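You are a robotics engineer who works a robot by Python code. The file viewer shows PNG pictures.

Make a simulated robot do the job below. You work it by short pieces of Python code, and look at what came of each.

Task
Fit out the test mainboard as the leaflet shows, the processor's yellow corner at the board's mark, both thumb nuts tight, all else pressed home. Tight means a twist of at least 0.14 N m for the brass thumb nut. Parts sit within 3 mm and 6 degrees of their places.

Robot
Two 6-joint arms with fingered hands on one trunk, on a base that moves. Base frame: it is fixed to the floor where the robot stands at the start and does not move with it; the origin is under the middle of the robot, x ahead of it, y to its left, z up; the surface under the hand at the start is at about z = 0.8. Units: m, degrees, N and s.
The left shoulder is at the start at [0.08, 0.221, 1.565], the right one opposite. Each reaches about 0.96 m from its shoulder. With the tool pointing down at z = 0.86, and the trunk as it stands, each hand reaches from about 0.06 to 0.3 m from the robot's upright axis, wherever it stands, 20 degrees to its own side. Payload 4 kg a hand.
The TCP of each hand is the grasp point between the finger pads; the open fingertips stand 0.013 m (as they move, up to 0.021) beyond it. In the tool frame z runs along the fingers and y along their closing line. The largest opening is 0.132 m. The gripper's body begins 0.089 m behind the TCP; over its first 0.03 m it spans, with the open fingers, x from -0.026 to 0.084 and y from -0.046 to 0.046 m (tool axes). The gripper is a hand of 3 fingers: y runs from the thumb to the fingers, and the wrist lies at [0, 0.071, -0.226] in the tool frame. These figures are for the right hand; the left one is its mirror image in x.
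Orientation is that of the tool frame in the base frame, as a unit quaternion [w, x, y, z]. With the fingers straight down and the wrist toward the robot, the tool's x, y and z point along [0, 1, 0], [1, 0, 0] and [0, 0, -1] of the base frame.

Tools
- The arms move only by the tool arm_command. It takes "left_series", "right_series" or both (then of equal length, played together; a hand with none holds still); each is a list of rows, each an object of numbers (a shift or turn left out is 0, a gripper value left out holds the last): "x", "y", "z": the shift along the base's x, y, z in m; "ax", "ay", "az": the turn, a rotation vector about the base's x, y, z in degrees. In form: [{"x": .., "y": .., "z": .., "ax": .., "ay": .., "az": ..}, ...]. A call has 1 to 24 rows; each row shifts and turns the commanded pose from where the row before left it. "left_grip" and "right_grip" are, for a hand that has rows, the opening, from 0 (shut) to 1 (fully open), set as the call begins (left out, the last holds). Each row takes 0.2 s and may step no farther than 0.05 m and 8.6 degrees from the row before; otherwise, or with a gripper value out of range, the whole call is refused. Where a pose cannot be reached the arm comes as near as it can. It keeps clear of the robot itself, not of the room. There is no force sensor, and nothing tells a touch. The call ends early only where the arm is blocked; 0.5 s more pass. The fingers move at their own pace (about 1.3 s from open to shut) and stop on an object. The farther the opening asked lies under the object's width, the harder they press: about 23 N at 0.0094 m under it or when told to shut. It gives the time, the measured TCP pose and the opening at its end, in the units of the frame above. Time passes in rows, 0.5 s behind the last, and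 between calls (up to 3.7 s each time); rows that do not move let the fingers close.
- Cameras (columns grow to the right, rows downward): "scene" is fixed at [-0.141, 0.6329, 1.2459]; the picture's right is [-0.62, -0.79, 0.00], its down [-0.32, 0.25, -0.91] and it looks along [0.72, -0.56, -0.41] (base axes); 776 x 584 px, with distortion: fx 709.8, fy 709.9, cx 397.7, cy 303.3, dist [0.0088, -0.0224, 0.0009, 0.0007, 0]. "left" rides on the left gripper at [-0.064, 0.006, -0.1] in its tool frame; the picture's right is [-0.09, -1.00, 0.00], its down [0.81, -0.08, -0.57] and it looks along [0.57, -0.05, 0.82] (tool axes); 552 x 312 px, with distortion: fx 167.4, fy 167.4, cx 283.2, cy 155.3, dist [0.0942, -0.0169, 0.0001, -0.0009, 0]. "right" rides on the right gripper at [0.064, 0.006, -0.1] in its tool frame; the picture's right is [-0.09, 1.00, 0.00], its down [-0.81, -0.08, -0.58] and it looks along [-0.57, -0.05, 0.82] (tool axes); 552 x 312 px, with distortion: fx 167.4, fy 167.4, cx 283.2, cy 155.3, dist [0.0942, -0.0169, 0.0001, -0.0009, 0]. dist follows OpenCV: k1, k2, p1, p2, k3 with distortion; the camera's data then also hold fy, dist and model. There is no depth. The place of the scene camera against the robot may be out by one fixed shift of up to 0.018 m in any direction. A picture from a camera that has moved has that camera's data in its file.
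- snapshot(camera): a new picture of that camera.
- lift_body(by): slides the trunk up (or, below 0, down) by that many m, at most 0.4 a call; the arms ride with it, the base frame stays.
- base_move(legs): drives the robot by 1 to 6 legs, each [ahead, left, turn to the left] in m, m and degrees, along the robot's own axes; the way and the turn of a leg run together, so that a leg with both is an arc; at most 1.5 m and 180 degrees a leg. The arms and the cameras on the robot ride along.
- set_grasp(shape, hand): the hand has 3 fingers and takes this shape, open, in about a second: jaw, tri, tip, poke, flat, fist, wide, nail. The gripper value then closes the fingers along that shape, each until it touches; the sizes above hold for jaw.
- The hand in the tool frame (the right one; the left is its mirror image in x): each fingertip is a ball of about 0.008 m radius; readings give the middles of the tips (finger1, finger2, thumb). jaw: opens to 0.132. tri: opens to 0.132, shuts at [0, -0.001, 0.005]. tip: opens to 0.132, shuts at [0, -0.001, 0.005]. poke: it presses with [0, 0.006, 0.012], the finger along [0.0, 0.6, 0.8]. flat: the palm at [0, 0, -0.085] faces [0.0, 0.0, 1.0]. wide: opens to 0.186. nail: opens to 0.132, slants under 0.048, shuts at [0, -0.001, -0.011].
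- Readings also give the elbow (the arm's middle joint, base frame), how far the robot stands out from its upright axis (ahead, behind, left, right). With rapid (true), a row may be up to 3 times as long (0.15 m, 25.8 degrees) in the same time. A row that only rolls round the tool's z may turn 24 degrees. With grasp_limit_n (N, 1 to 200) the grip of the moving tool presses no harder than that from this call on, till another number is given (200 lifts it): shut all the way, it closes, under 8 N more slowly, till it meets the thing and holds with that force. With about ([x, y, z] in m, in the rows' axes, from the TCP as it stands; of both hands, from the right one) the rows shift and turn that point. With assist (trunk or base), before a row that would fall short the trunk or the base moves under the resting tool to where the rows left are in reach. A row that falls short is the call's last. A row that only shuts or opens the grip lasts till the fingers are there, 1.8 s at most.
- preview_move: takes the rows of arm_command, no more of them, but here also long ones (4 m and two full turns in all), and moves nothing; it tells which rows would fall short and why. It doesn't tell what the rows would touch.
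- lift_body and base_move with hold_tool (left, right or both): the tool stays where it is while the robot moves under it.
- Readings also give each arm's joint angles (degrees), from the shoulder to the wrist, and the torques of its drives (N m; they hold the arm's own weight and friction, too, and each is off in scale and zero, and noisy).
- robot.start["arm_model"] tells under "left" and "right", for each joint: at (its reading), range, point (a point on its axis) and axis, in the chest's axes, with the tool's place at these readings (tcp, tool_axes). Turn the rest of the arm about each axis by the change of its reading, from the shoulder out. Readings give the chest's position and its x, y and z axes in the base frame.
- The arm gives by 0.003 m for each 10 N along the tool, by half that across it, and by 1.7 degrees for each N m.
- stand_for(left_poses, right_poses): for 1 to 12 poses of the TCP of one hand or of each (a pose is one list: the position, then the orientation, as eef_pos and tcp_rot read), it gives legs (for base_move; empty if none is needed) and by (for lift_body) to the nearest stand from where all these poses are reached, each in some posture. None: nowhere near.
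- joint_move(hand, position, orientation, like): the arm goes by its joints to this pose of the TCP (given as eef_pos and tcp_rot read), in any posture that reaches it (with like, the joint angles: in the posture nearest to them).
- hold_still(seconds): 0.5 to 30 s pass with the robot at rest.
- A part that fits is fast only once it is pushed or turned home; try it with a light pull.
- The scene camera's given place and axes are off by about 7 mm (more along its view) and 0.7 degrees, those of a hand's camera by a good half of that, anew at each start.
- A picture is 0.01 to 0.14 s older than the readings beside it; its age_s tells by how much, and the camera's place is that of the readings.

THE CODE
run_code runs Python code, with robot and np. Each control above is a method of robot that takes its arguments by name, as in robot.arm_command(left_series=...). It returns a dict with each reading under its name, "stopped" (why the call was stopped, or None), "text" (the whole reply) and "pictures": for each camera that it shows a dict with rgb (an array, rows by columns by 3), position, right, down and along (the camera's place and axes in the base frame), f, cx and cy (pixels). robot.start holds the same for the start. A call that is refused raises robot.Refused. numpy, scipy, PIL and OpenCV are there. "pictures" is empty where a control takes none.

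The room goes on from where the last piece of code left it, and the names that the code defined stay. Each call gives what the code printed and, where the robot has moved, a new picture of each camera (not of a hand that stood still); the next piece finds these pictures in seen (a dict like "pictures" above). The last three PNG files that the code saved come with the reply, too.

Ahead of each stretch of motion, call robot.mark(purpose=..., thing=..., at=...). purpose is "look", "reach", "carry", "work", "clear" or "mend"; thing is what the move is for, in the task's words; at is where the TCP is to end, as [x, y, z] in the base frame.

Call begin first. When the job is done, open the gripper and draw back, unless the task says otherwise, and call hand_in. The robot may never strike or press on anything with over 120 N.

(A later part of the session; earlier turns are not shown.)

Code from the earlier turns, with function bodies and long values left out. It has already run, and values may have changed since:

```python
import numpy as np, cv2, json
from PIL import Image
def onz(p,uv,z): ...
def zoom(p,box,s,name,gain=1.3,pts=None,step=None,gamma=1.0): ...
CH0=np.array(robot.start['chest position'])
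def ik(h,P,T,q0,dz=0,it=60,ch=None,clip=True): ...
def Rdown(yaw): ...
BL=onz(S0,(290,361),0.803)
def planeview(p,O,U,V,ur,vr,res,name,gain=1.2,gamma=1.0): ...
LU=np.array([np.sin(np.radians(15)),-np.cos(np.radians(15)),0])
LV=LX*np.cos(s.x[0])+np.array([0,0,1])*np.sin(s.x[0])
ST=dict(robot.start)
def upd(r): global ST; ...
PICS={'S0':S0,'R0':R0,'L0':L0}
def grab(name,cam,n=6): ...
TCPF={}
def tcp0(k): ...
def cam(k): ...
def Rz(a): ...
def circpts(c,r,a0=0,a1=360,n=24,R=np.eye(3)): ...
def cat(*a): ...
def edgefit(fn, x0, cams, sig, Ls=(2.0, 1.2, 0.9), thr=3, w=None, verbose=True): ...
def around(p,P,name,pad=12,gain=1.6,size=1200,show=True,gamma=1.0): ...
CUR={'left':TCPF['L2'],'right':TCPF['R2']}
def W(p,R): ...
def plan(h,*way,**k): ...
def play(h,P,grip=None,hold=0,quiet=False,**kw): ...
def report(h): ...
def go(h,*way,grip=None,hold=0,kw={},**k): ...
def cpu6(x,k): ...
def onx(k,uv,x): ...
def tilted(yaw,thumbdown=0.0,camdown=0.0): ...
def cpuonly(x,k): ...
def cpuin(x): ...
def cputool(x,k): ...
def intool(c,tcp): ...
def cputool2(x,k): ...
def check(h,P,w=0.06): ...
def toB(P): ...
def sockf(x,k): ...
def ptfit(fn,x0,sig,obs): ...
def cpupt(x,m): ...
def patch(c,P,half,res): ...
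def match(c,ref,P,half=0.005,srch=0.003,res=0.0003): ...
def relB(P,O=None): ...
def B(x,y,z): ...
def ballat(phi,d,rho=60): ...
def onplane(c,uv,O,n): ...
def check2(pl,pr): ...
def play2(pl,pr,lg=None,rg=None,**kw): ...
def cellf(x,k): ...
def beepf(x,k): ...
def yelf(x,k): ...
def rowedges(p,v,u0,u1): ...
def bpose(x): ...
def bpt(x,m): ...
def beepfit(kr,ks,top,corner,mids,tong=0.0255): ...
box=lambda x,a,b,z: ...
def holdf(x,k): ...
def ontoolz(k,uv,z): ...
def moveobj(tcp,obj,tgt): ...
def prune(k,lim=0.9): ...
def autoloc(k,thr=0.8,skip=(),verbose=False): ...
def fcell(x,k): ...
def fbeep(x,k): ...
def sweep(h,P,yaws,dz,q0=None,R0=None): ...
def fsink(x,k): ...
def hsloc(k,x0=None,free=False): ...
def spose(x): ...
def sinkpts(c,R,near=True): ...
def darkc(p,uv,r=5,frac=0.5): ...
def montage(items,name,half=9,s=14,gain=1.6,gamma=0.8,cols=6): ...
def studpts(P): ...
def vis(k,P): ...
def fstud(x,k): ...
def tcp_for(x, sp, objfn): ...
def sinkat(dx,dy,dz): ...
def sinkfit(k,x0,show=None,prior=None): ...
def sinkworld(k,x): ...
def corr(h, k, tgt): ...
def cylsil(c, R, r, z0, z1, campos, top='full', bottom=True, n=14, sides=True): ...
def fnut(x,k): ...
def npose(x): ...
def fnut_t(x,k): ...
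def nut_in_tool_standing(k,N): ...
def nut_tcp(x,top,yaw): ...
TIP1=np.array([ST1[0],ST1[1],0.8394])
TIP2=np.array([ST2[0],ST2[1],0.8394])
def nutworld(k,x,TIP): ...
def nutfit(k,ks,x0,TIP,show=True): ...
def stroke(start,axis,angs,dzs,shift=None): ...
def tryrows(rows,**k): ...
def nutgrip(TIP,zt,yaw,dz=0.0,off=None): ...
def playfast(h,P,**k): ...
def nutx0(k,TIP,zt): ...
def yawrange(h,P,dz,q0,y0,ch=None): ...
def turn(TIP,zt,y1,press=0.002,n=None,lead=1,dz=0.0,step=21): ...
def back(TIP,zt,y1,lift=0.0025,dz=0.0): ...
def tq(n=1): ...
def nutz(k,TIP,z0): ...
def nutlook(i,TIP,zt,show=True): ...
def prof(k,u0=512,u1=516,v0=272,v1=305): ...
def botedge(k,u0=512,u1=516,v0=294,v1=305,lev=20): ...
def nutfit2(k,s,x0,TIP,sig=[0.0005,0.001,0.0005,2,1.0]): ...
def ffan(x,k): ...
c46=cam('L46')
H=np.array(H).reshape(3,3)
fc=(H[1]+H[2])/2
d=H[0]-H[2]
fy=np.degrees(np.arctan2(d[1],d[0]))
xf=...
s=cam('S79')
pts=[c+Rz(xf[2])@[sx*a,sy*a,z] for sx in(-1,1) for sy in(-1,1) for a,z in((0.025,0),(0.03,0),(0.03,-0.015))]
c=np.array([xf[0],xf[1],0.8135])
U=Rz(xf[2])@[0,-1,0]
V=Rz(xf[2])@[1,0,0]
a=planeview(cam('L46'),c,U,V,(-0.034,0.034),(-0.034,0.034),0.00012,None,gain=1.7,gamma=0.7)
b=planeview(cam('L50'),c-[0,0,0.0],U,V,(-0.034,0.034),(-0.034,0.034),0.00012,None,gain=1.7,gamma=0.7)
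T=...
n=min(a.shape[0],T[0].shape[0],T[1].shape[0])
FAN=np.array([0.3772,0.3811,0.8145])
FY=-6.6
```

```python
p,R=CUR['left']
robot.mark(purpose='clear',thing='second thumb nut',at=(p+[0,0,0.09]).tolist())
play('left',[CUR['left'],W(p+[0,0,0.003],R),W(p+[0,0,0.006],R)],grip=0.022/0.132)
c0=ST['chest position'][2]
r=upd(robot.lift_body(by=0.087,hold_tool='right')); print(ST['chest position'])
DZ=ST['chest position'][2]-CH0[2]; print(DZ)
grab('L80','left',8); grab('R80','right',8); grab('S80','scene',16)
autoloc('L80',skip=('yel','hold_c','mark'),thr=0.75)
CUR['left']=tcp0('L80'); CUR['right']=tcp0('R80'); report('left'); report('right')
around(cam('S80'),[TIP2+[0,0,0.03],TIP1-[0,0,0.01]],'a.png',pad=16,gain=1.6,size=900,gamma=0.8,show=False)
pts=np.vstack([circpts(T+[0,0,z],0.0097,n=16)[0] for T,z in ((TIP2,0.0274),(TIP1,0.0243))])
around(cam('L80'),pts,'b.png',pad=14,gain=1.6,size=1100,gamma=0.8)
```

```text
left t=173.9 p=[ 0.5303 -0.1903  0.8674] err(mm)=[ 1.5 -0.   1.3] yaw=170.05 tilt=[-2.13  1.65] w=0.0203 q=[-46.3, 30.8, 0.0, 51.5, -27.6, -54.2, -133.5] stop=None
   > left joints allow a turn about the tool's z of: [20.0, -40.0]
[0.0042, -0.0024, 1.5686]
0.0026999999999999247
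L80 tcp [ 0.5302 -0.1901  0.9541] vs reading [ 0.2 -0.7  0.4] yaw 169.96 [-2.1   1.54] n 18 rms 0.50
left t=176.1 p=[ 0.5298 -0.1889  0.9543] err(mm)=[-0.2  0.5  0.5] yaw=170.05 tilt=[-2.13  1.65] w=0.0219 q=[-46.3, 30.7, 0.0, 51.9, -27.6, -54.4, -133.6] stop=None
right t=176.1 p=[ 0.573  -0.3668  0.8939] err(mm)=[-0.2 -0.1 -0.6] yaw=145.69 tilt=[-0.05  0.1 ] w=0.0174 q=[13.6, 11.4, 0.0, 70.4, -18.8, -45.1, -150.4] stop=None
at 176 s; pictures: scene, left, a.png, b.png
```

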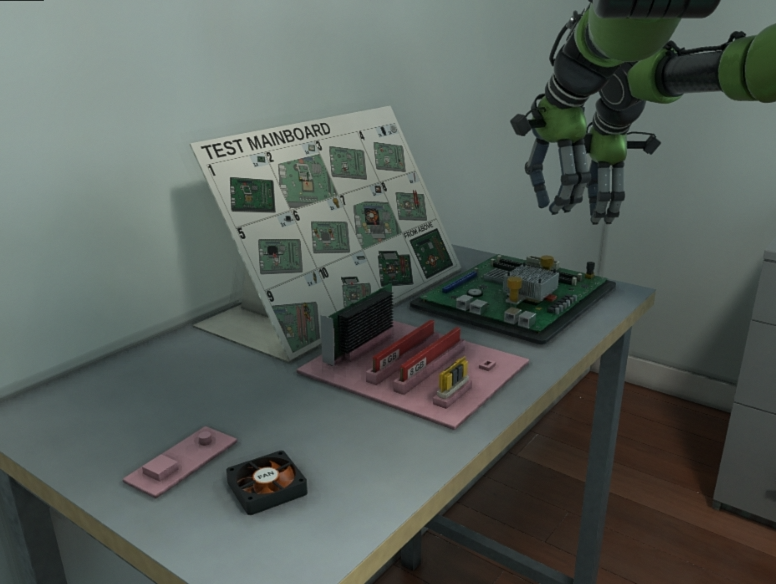

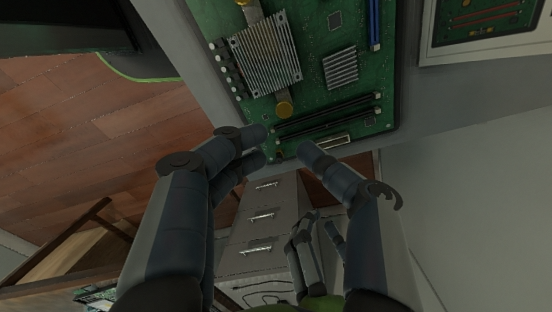

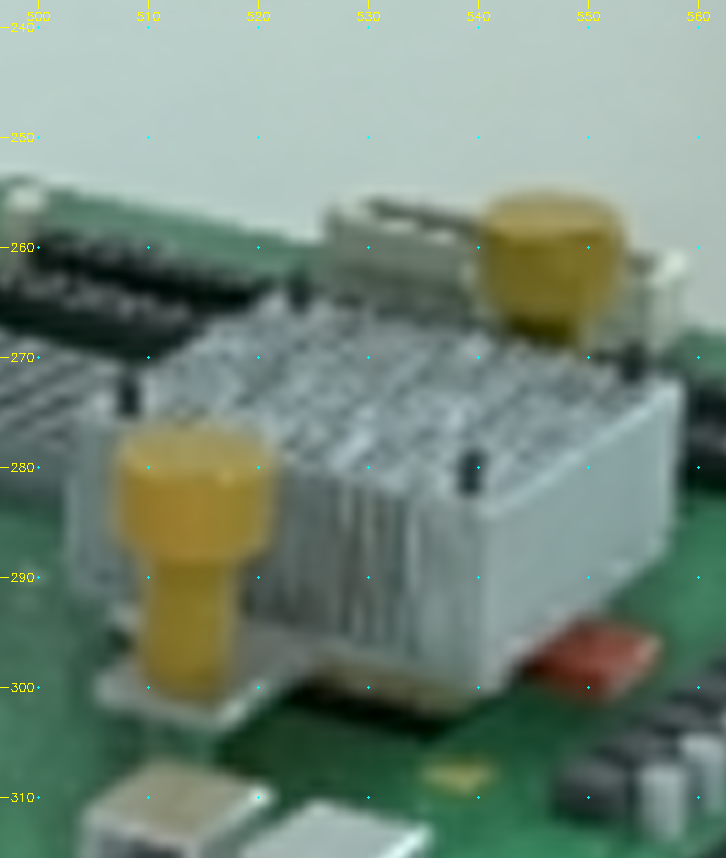

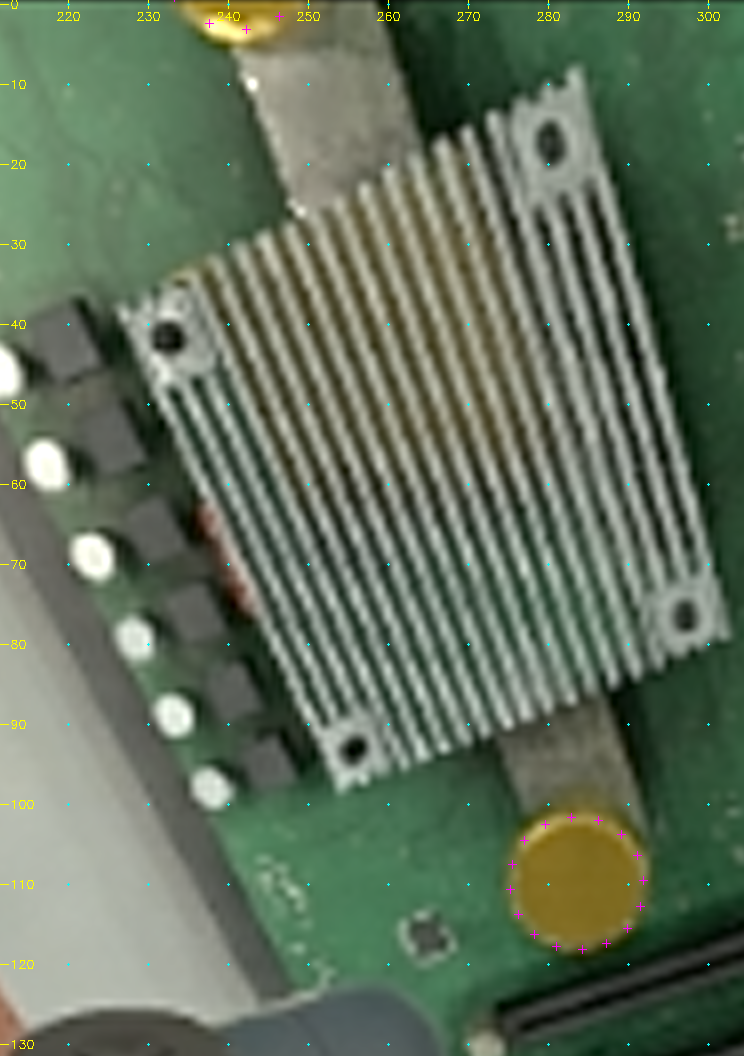

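```python
hovf=W(FAN+[0,0,0.038],FY+360)
PL=plan('left',W([0.48,-0.03,0.94],215),W([0.41,0.20,0.90],290),W(FAN+[0.003,-0.04,0.052],338),hovf,blend=0.04,n=24)
hovr=W(TIP2+[0,0,0.0274+0.022]-Rdown(174)@np.array([0.0005,0.0018,0]),174)
PR=[CUR['right']]*7+plan('right',W(hovr[0]+[0.008,-0.04,0.012],165),hovr,blend=0.02,n=12)[1:]
PR+=[PR[-1]]*(len(PL)-len(PR))
check2(PL,PR)
q=np.array(ST['left_joint angles'],float); Q=[]
for p_,R_ in PL:
    q,e=ik('left',p_,R_,q,DZ,clip=False); Q.append(q[[3,5,6]].round(0).tolist())
print(Q)
```

```text
24 [0.031 8.342] [0.02  3.359] (np.float64(0.151), np.float64(0.216)) (np.float64(0.129), np.float64(0.301))
hands apart 0.041
every row is in reach
[[50.0, -54.0, -133.0], [53.0, -56.0, -131.0], [58.0, -59.0, -127.0], [64.0, -65.0, -120.0], [69.0, -69.0, -114.0], [73.0, -74.0, -108.0], [77.0, -78.0, -103.0], [79.0, -83.0, -98.0], [81.0, -87.0, -92.0], [83.0, -90.0, -87.0], [84.0, -94.0, -83.0], [85.0, -97.0, -78.0], [86.0, -100.0, -74.0], [86.0, -102.0, -69.0], [87.0, -104.0, -65.0], [87.0, -106.0, -61.0], [86.0, -108.0, -57.0], [85.0, -109.0, -54.0], [84.0, -110.0, -50.0], [82.0, -110.0, -46.0], [80.0, -111.0, -43.0], [77.0, -111.0, -39.0], [74.0, -111.0, -35.0], [71.0, -111.0, -32.0], [70.0, -111.0, -30.0]]
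at 176 s; pictures: scene
```

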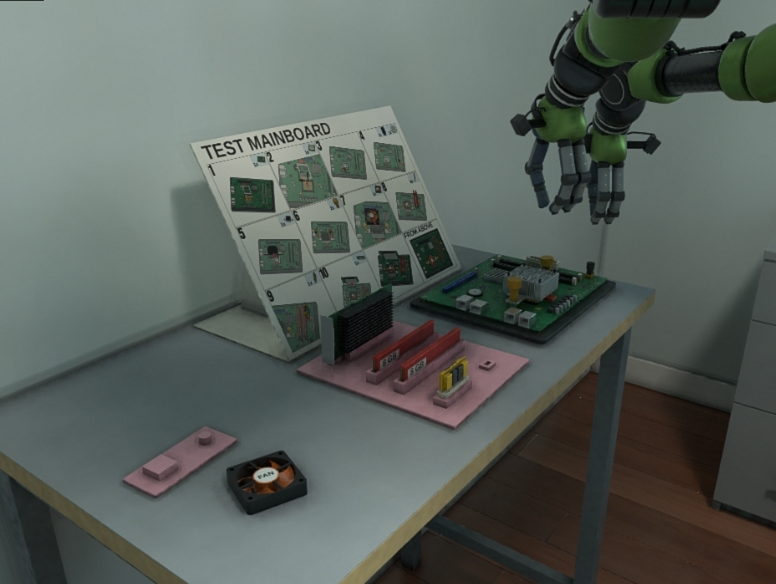

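```python
robot.mark(purpose='reach',thing='second thumb nut (right hand) and fan (left hand)',at=(TIP2+[0,0,0.028]).tolist())
play2(PL,PR,lg=0.085/0.132,rg=0.027/0.132)
grab('L81','left',8); grab('R81','right',10); grab('S81','scene',16)
autoloc('R81',skip=('yel','hold_c','mark'),thr=0.75)
P,R=TCPF['R81']; print('nut top in tool',(R.T@(TIP2+[0,0,0.0274]-P)*1e3).round(1),'true-cmd',((P-CUR['right'][0])*1e3).round(1),ST['right_fingertips'])
around(cam('R81'),circpts(TIP2+[0,0,0.0274],0.0097,n=16)[0],'a.png',pad=24,gain=1.6,size=800,gamma=0.8)
c=np.array([xf[0],xf[1],xf[3]])
around(cam('L81'),[FAN+Rz(FY)@[sx*0.025,sy*0.025,0] for sx in(-1,1) for sy in(-1,1)],'b.png',pad=24,gain=1.8,size=900,gamma=0.8)
```

```text
left t=182.0 p=[0.3766 0.381  0.8529] err(mm)=[-0.6 -0.1  0.4] yaw=353.19 tilt=[0. 0.] w=0.0850 q=[22.4, 5.2, 0.0, 70.8, -19.7, -111.0, -30.5] stop=None
   > left joints allow a turn about the tool's z of: [140.0, -210.0]
   > right joints allow a turn about the tool's z of: [340.0, 0.0]
right t=182.0 p=[ 0.5314 -0.1863  0.8917] err(mm)=[0.2 1.4 2.9] yaw=173.92 tilt=[ 0.23 -0.26] w=0.0260 q=[-6.5, 1.1, 0.0, 82.1, -11.8, -44.3, -161.9] stop=None
   > left joints allow a turn about the tool's z of: [140.0, -210.0]
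   > right joints allow a turn about the tool's z of: [340.0, 0.0]
R81 tcp [ 0.5308 -0.1856  0.8904] vs reading [-0.4  0.1 -0.4] yaw 173.88 [ 0.2  -0.37] n 15 rms 0.37
nut top in tool [ 2.4  1.3 23.7] true-cmd [-0.4  2.1  1.6] [[0.0122, 0.022, 0.0052], [-0.0127, 0.0221, 0.0047], [-0.0002, -0.0214, 0.0041]]
at 182 s; pictures: scene, right, left, a.png, b.png
```

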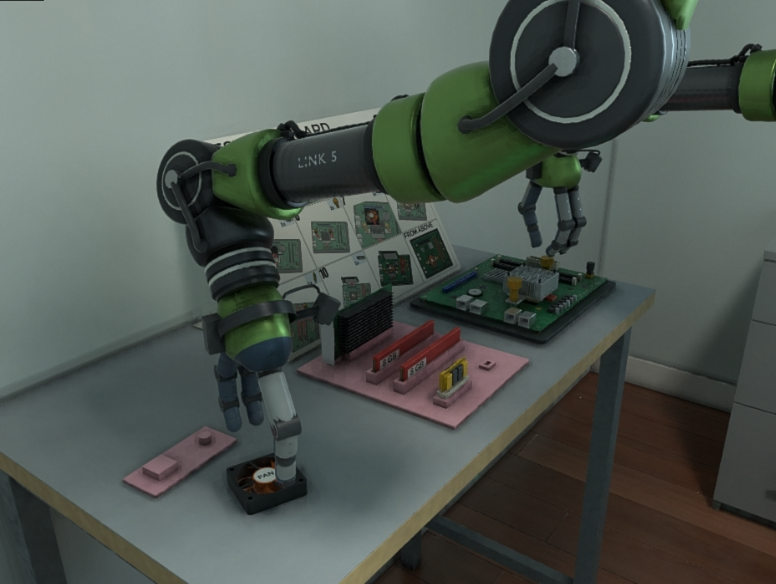

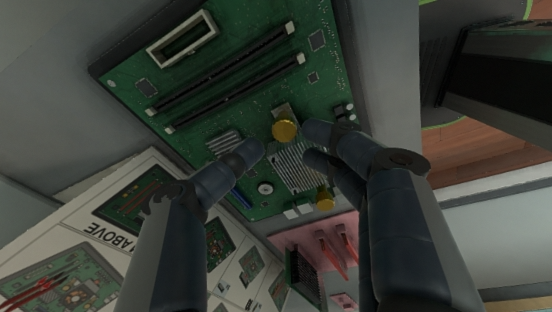

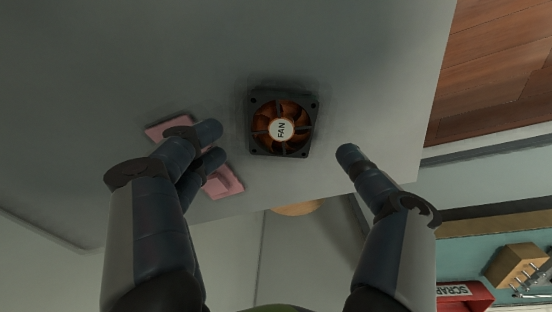

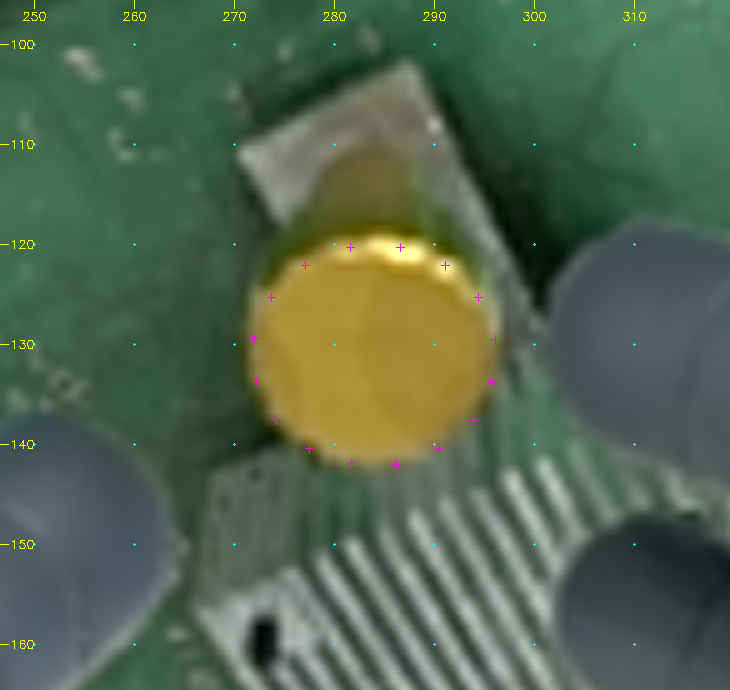

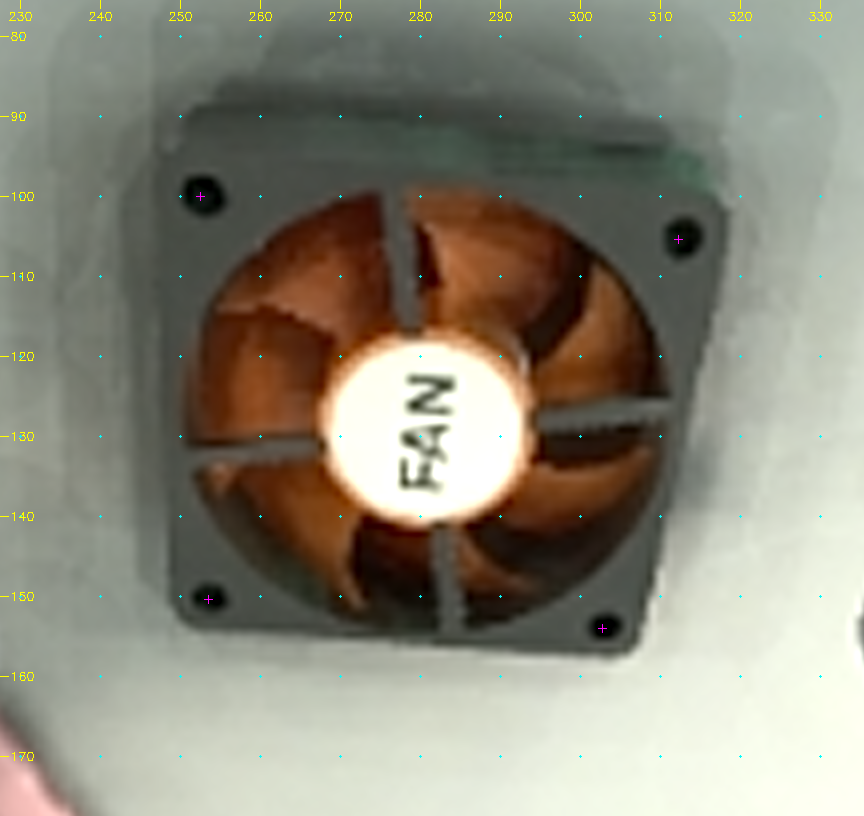

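```python
OFFR=np.array([0.0,0.0016,0.0014]); NAXR=np.array([0.0004,0.0018,0.0]); RYAW=174
def rgrip(zt,yaw,dz=0.0):
    R=Rdown(yaw); return (np.array([TIP2[0],TIP2[1],zt+0.0005+dz])-OFFR-R@NAXR,R)
def rback(zt,y1,lift=0.0028,dz=0.0):
    y0=RYAW; n=int(np.ceil((y1-y0)/23.5)); ys=np.linspace(y0,y1,n+1)[1:]
    return [CUR['right'],rgrip(zt,y0,dz+lift-0.0012)]+[rgrip(zt,y,dz+lift*min(1,(n-1-i)/2)) for i,y in enumerate(ys)]
def rturn(zt,y1,press=0.002,lead=1,dz=0.0,step=21):
    y0=RYAW; n=int(np.ceil(abs(y1-y0)/step+0.6)); w=np.r_[0.7,np.ones(n-2),0.7]; s=np.cumsum(w)/w.sum()
    return [CUR['right']]*(1+lead)+[rgrip(zt,y0+(y1-y0)*u,dz-press*u) for u in s]
def rlook(i,zt,show=True):
    k='R%d'%i; s='S%d'%i; grab(k,'right',10); grab(s,'scene',24); print('tips',ST['right_fingertips'],'tq',ST['right_joint torques'])
    autoloc(k,skip=('yel','hold_c','mark'),thr=0.75); P,R=TCPF[k]
    print('nut top',round(nutz(k,TIP2,zt),2),'axis in tool',((R.T@(np.array([TIP2[0],TIP2[1],zt])-P))*1e3).round(1),'true-cmd',((P-CUR['right'][0])*1e3).round(1))
    if show:
        zoom(cam(k),(256,115,316,175),11,'a.png',gain=1.7,gamma=0.8); zoom(cam(s),(528,242,564,280),18,'b.png',gain=1.6,gamma=0.8)
zt=0.8668
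robot.mark(purpose='reach',thing='second thumb nut',at=rgrip(zt,174)[0].tolist())
go('right',rgrip(zt,174,0.006),rgrip(zt,174),n=3)
rlook(82,zt)
```

```text
right t=183.2 p=[ 0.5321 -0.1885  0.869 ] err(mm)=[0.9 0.9 3.1] yaw=174.49 tilt=[0.25 0.23] w=0.0261 q=[-5.8, 2.1, 0.0, 77.2, -11.2, -40.1, -162.5] stop=None
   > right joints allow a turn about the tool's z of: [340.0, 0.0]
tips [[0.0122, 0.022, 0.0052], [-0.0127, 0.0221, 0.0047], [-0.0002, -0.0214, 0.0041]] tq [0.16, 9.67, 0.15, 4.81, -0.14, 0.62, -0.17]
R82 tcp [ 0.5316 -0.1879  0.8691] vs reading [ 0.2 -0.2  0.1] yaw 174.43 [0.3  0.11] n 12 rms 0.35
nut top 27.02 axis in tool [0.4 2.2 2.3] true-cmd [0.4 1.6 3.2]
at 183 s; pictures: scene, right, a.png, b.png
```

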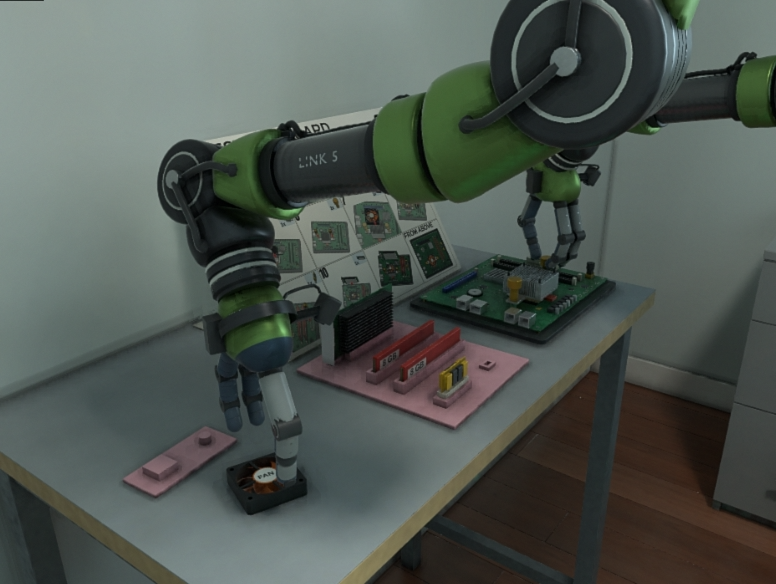

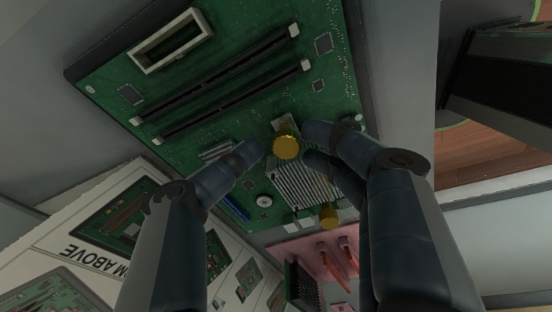

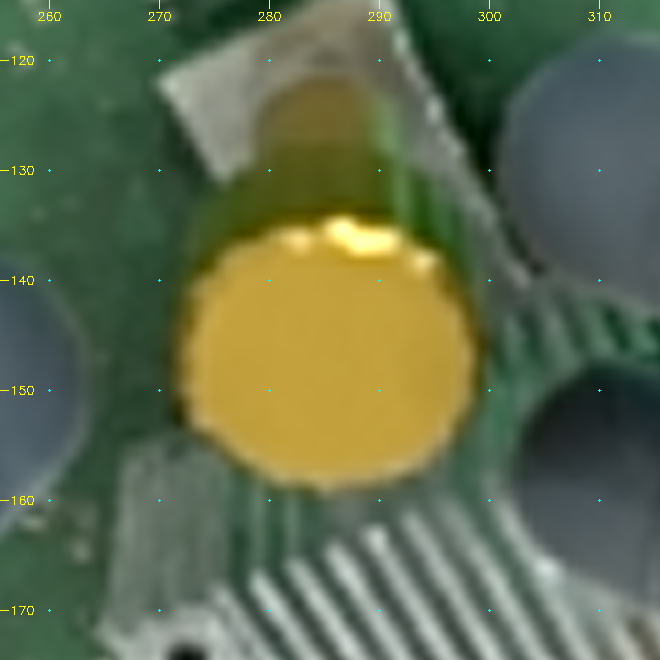

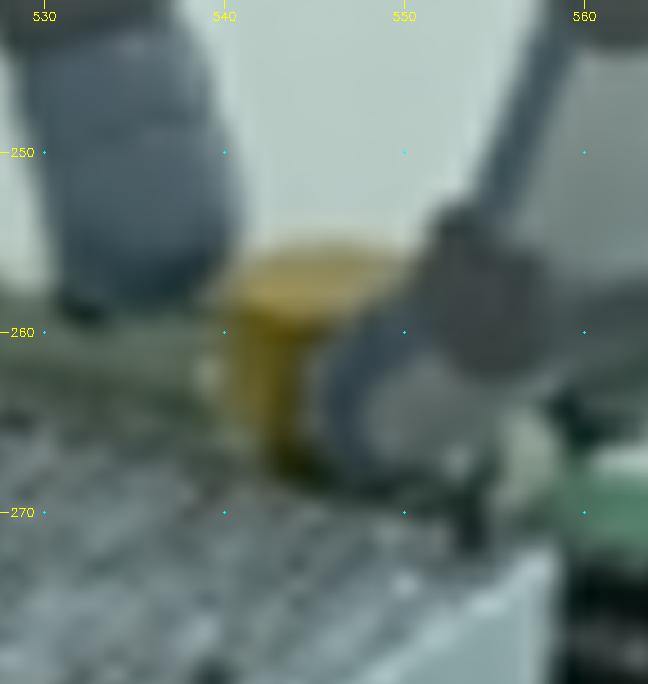

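```python
OFFR=np.array([0.0002,0.0015,0.0028]); zt=0.8666
go('right',rgrip(zt,174,-0.001),n=1)
robot.mark(purpose='work',thing='screw the second thumb nut tight',at=rgrip(zt,174)[0].tolist())
P=rturn(zt,-166,press=0.001,dz=-0.0008); check('right',P)
play('right',P,grip=0.0,grasp_limit_n=12); RYAW=-166
rlook(83,zt-0.0007)
```

```text
right t=183.8 p=[ 0.5317 -0.1883  0.8685] err(mm)=[0.7 1.  5.2] yaw=174.49 tilt=[0.25 0.23] w=0.0261 q=[-5.9, 2.3, 0.0, 77.0, -11.1, -40.2, -162.6] stop=None
   > right joints allow a turn about the tool's z of: [340.0, 0.0]
rows 18 max [ 0.001 20.732] leaf (np.float64(0.116), np.float64(0.219))
every row is in reach
right t=188.7 p=[ 0.5318 -0.1882  0.8644] err(mm)=[1.  0.5 1.9] yaw=194.38 tilt=[ 0.18 -0.14] w=0.0117 q=[-2.4, 2.3, 0.0, 76.3, 12.0, -39.6, 161.3] stop=None
   > right joints allow a turn about the tool's z of: [0.0, -340.0]
tips [[0.0126, 0.0111, 0.0049], [-0.0125, 0.0129, 0.0044], [-0.0003, -0.0144, 0.0039]] tq [-0.65, 7.89, 0.13, 5.41, 0.59, 0.2, -0.01]
R83 tcp [ 0.5316 -0.1882  0.8642] vs reading [-0.5 -0.1 -0.7] yaw 194.36 [ 0.24 -0.15] n 11 rms 0.41
nut top 26.09 axis in tool [-0.7  2.1 -1.7] true-cmd [0.8 0.5 1.7]
at 189 s; pictures: scene, right, a.png, b.png
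```

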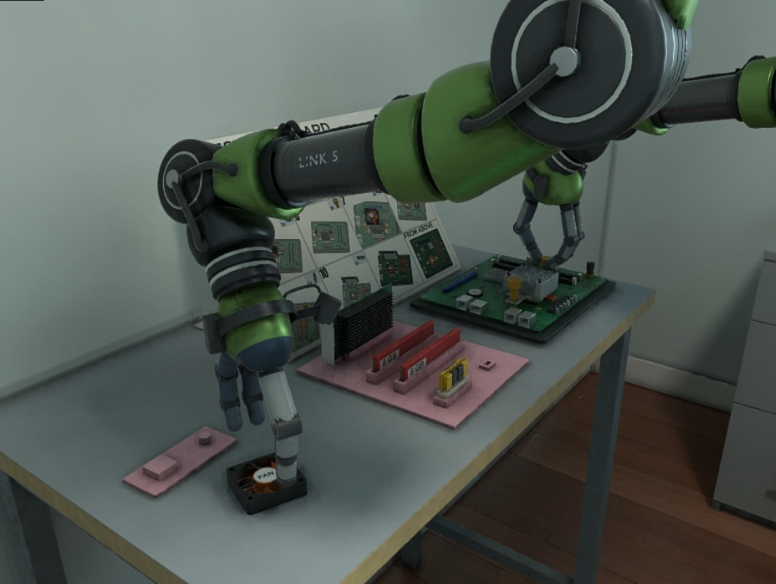

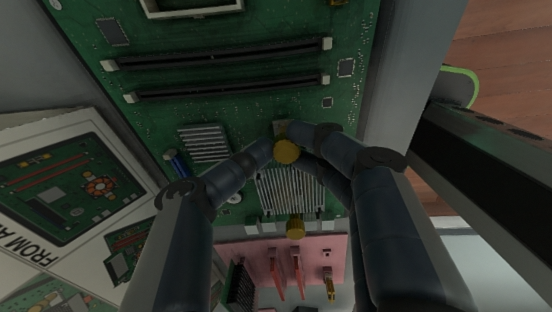

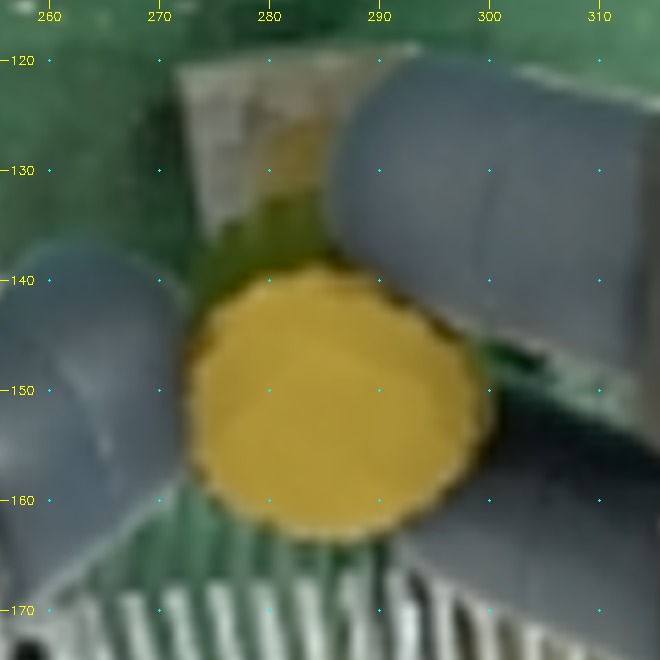

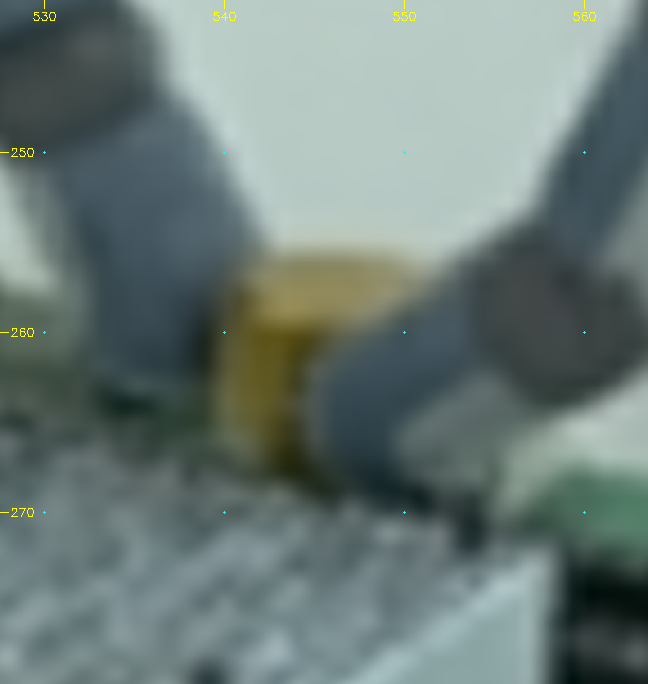

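```python
def topedge(k,u0=543,u1=548):
    im=PICS[k]['f32']; a=im[250:260,u0:u1,2].mean(1); lev=(a[0]+a[-2])/2; i=np.where((a[:-1]>lev)&(a[1:]<=lev))[0][0]; return round(float(250+i+(a[i]-lev)/(a[i]-a[i+1])),2)
OFFR=np.array([0.0005,0.0009,0.0018]); zt=0.8659
play('right',rback(zt,176,dz=0.0),grip=0.023/0.132); RYAW=176
rlook(84,zt,False)
P=rturn(zt,-170,press=0.0012,dz=0.0)
play('right',P,grip=0.0); RYAW=-170
rlook(85,zt-0.0007)
print([(k,topedge(k)) for k in ('S80','S81','S82','S83','S84','S85')])
```

```text
right t=192.5 p=[ 0.5313 -0.1874  0.8656] err(mm)=[0.6 1.3 1. ] yaw=176.51 tilt=[ 0.06 -0.57] w=0.0212 q=[-5.9, 2.2, 0.0, 76.8, -10.1, -39.8, -165.3] stop=None
   > right joints allow a turn about the tool's z of: [340.0, 0.0]
tips [[0.0113, 0.0193, 0.0057], [-0.0123, 0.0181, 0.0056], [-0.0005, -0.0203, 0.0041]] tq [-0.52, 7.85, 0.14, 4.75, 0.84, 0.15, 0.04]
R84 tcp [ 0.5315 -0.1881  0.8663] vs reading [-0.6 -0.5  0.7] yaw 176.42 [ 0.04 -0.61] n 11 rms 0.41
nut top 26.36 axis in tool [0.1 2.1 0.4] true-cmd [0.8 0.6 1.7]
right t=197.8 p=[ 0.532  -0.1877  0.8646] err(mm)=[1.4 0.5 1.2] yaw=189.73 tilt=[0.12 0.5 ] w=0.0098 q=[-3.0, 2.1, 0.0, 76.6, 7.6, -38.8, 169.1] stop=None
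   > right joints allow a turn about the tool's z of: [0.0, -350.0]
tips [[0.0119, 0.0121, 0.0048], [-0.0122, 0.0107, 0.0048], [-0.0002, -0.0141, 0.0035]] tq [-1.67, 10.06, 0.3, 6.25, 1.08, 0.74, 0.12]
R85 tcp [ 0.5311 -0.1875  0.8648] vs reading [-0.4  0.4  0.2] yaw 189.84 [0.16 0.39] n 13 rms 0.43
nut top 25.45 axis in tool [ 0.3  1.8 -0.4] true-cmd [0.6 0.8 1.4]
[('S80', 255.16), ('S81', 255.55), ('S82', 255.07), ('S83', 255.44), ('S84', 255.41), ('S85', 255.75)]
at 198 s; pictures: scene, right, a.png, b.png
```

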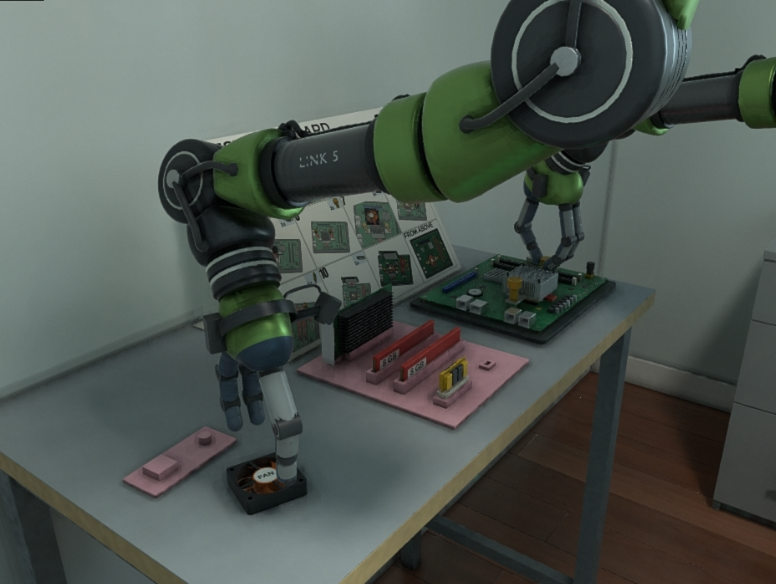

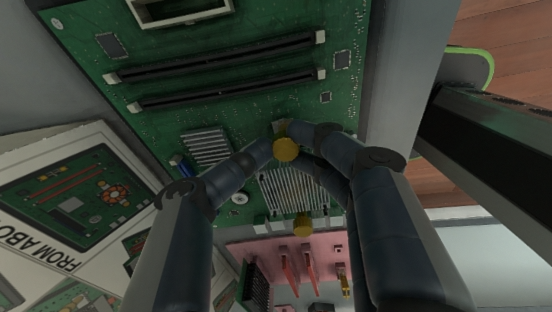

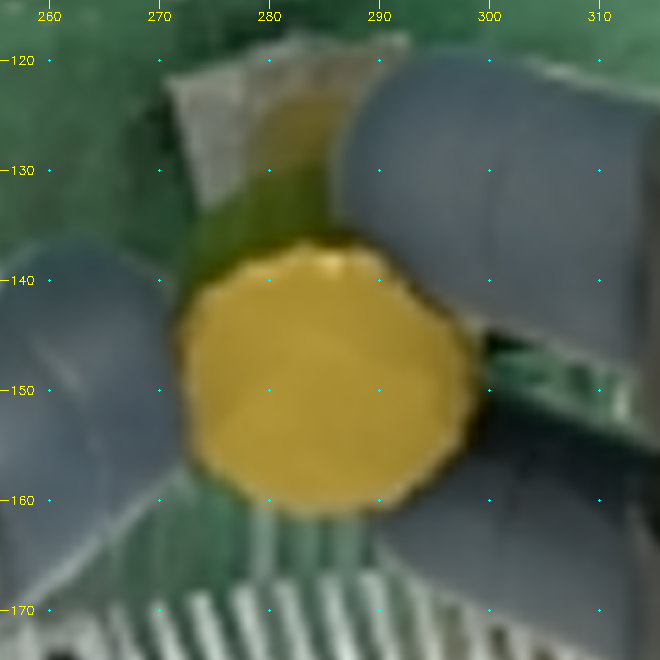

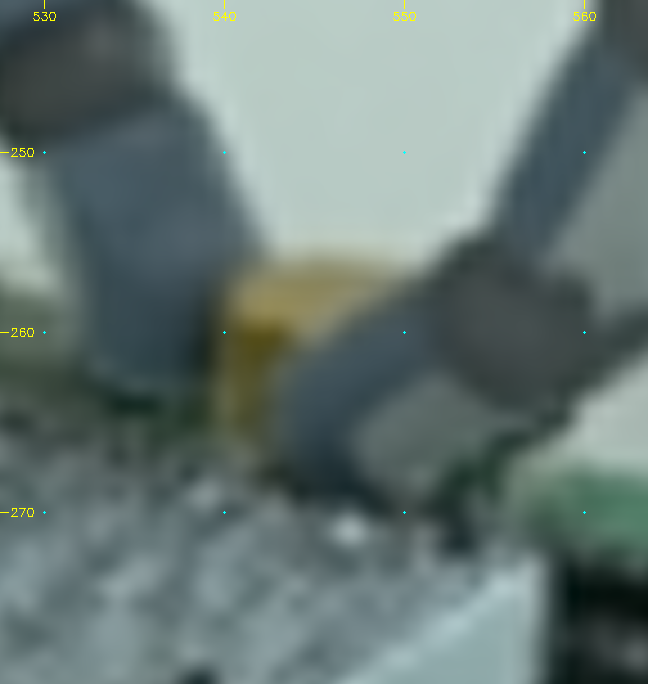

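```python
zt=0.8652
play('right',rback(zt,176,dz=0.0),grip=0.023/0.132); RYAW=176
rlook(86,zt,False)
P=rturn(zt,-170,press=0.001,dz=0.0)
play('right',P,grip=0.0); RYAW=-170
rlook(87,zt-0.0007)
print([(k,topedge(k)) for k in ('S82','S83','S84','S85','S86','S87')])
```

```text
right t=201.8 p=[ 0.5312 -0.189   0.8644] err(mm)=[ 0.5 -0.3  0.5] yaw=176.44 tilt=[-0.01 -0.16] w=0.0217 q=[-5.7, 2.1, 0.0, 76.6, -9.5, -39.3, -165.6] stop=None
   > right joints allow a turn about the tool's z of: [340.0, 0.0]
tips [[0.012, 0.0196, 0.0054], [-0.012, 0.019, 0.0061], [-0.0002, -0.0213, 0.0037]] tq [0.31, 8.41, 0.38, 5.38, 0.75, 0.31, -0.06]
R86 tcp [ 0.531  -0.1882  0.865 ] vs reading [-0.2  0.1 -0.3] yaw 176.40 [ 0.1  -0.22] n 12 rms 0.31
nut top 25.71 axis in tool [-0.   1.7 -0.2] true-cmd [0.3 0.5 1.1]
right t=206.8 p=[ 0.5311 -0.1856  0.8639] err(mm)=[0.5 2.6 1. ] yaw=190.06 tilt=[0.19 0.59] w=0.0100 q=[-3.1, 2.1, 0.0, 76.4, 7.9, -38.5, 168.8] stop=None
   > right joints allow a turn about the tool's z of: [0.0, -350.0]
tips [[0.0116, 0.0132, 0.0049], [-0.0108, 0.0104, 0.0051], [0.0002, -0.0138, 0.0039]] tq [-2.24, 9.74, 0.13, 5.91, 1.22, 0.62, 0.14]
R87 tcp [ 0.531  -0.1864  0.8633] vs reading [-0.1 -0.5 -0.7] yaw 190.09 [0.24 0.55] n 13 rms 0.46
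nut top 24.67 axis in tool [ 1.3  1.9 -1.2] true-cmd [0.5 1.8 0.4]
[('S82', 255.07), ('S83', 255.44), ('S84', 255.41), ('S85', 255.75), ('S86', 255.84), ('S87', 256.21)]
at 207 s; pictures: scene, a.png, b.png
```

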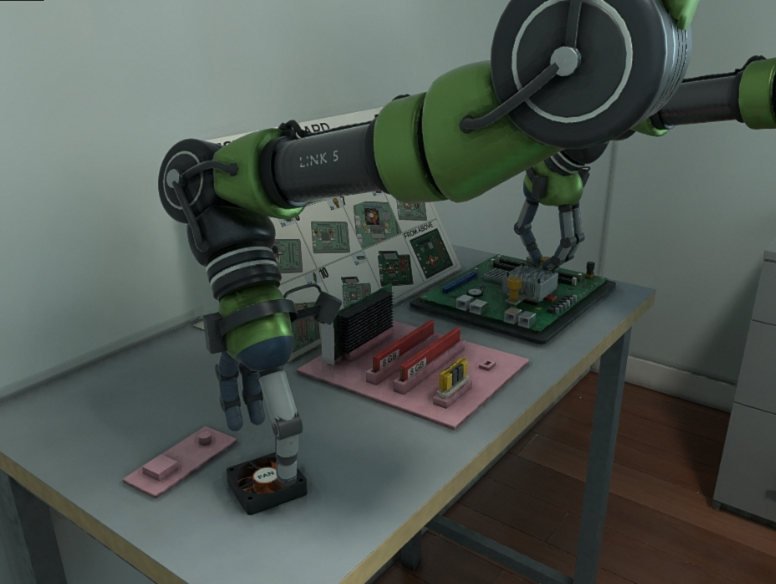

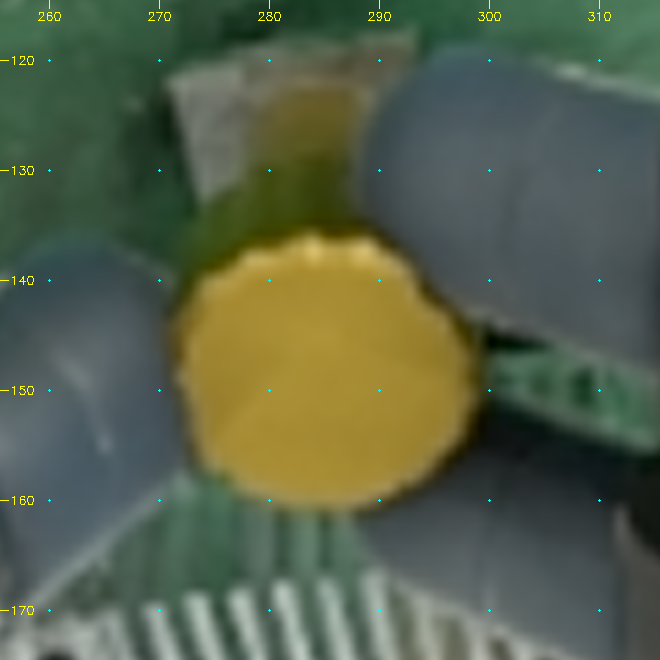

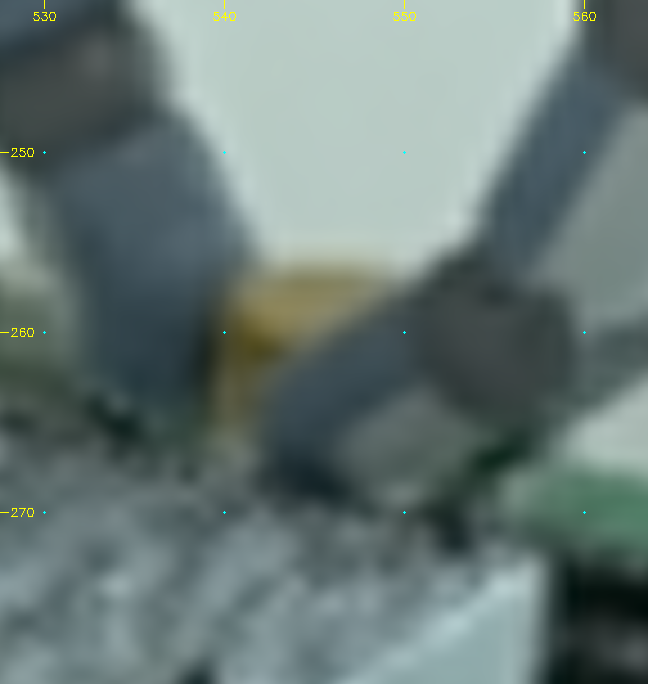

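```python
zt=0.8645; OFFR=np.array([0.0005,0.0009,0.0011])
play('right',rback(zt,176,dz=0.0),grip=0.023/0.132); RYAW=176
rlook(88,zt,False)
P=rturn(zt,-160,press=0.0008,dz=0.0)+[rgrip(zt,-166,-0.0008),rgrip(zt,-170,-0.0008)]
play('right',P,grip=0.0,grasp_limit_n=18); RYAW=-170
rlook(89,zt-0.0007)
print([(k,topedge(k)) for k in ('S82','S83','S84','S85','S86','S87','S88','S89')])
```

```text
right t=210.8 p=[ 0.5314 -0.1864  0.8652] err(mm)=[0.7 2.3 1.3] yaw=176.44 tilt=[-0.09 -0.4 ] w=0.0217 q=[-5.9, 2.3, 0.0, 76.4, -10.1, -39.6, -165.2] stop=None
   > right joints allow a turn about the tool's z of: [340.0, 0.0]
tips [[0.0126, 0.0199, 0.0061], [-0.0126, 0.0194, 0.0049], [0.0001, -0.0213, 0.0037]] tq [-0.63, 8.18, 0.25, 5.29, 0.98, 0.26, 0.01]
R88 tcp [ 0.5314 -0.1879  0.8647] vs reading [-0.3 -0.7 -0.6] yaw 176.39 [-0.09 -0.57] n 11 rms 0.40
nut top 24.91 axis in tool [0.2 2.  0.2] true-cmd [0.7 0.7 0.8]
right t=215.9 p=[ 0.5313 -0.1868  0.8631] err(mm)=[0.7 1.4 0. ] yaw=190.07 tilt=[0.31 0.19] w=0.0095 q=[-3.2, 2.0, 0.0, 76.5, 7.4, -38.6, 168.9] stop=None
   > right joints allow a turn about the tool's z of: [0.0, -350.0]
tips [[0.0125, 0.0116, 0.005], [-0.0119, 0.0096, 0.0048], [-0.0005, -0.0138, 0.0032]] tq [0.08, 11.31, 0.21, 6.37, 0.58, 0.51, -0.06]
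R89 tcp [ 0.5309 -0.1872  0.8634] vs reading [-0.3 -0.4 -0.2] yaw 190.16 [0.29 0.1 ] n 13 rms 0.52
nut top 24.16 axis in tool [ 0.5  1.6 -0.4] true-cmd [0.3 1.  0.3]
[('S82', 255.07), ('S83', 255.44), ('S84', 255.41), ('S85', 255.75), ('S86', 255.84), ('S87', 256.21), ('S88', 256.24), ('S89', 256.45)]
at 216 s; pictures: scene, a.png, b.png
```

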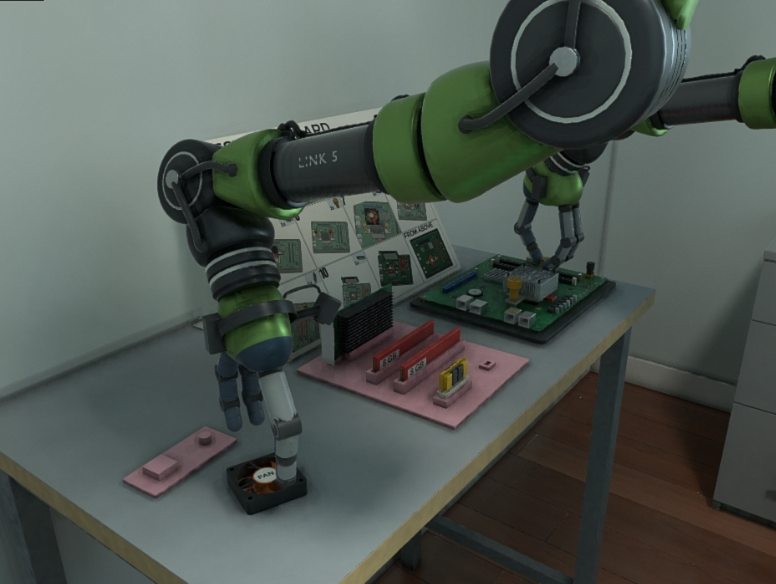

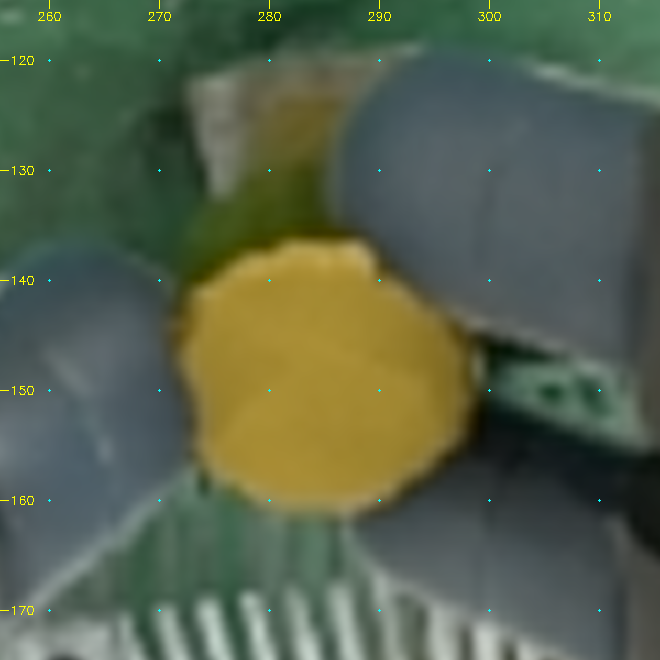

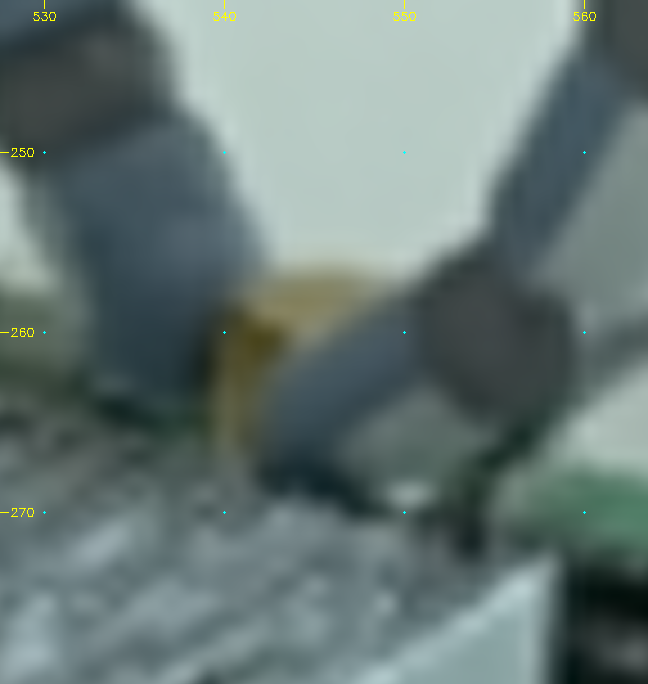

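```python
zt=0.8638; OFFR=np.array([0.0005,0.0009,0.0009])
play('right',rback(zt,176,dz=0.0003),grip=0.023/0.132); RYAW=176
rlook(90,zt,False)
P=rturn(zt,45,press=0.0004,dz=0.0003)+[rgrip(zt,38,-0.0001),rgrip(zt,33,-0.0001)]
play('right',P,grip=0.0,grasp_limit_n=18); RYAW=33
rlook(91,zt-0.0002)
```

```text
right t=219.9 p=[ 0.5309 -0.1878  0.8655] err(mm)=[0.2 0.9 1.8] yaw=176.35 tilt=[-0.09 -0.4 ] w=0.0213 q=[-6.0, 2.3, 0.0, 76.5, -10.2, -39.7, -165.0] stop=None
   > right joints allow a turn about the tool's z of: [340.0, 0.0]
tips [[0.0121, 0.02, 0.0054], [-0.0118, 0.0187, 0.0058], [0.0002, -0.0207, 0.004]] tq [-0.89, 8.17, 0.3, 4.78, 1.06, 0.21, 0.1]
R90 tcp [ 0.5308 -0.1879  0.8648] vs reading [ 0.1 -0.2 -0.3] yaw 176.34 [-0.1  -0.59] n 11 rms 0.38
nut top 24.44 axis in tool [0.3 1.4 1.1] true-cmd [0.1 0.8 1.1]
right t=223.2 p=[ 0.5288 -0.1886  0.8643] err(mm)=[1.2 1.7 1. ] yaw=33.69 tilt=[-0.11 -0.2 ] w=0.0100 q=[-8.2, 27.3, 0.0, 40.9, -16.9, -104.7, -24.3] stop=None
   > right joints allow a turn about the tool's z of: [200.0, -140.0]
tips [[0.0116, 0.011, 0.0043], [-0.0125, 0.0103, 0.0049], [0.0, -0.0141, 0.0037]] tq [-0.95, 18.46, 0.41, 4.6, 1.17, -1.13, -0.37]
R91 tcp [ 0.5291 -0.1886  0.863 ] vs reading [ 0.4 -0.5 -1.2] yaw 33.73 [-0.2  -0.68] n 6 rms 0.55
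nut top 23.42 axis in tool [ 0.3  0.5 -0.6] true-cmd [ 1.5  1.6 -0.3]
at 223 s; pictures: scene, right, a.png, b.png
```

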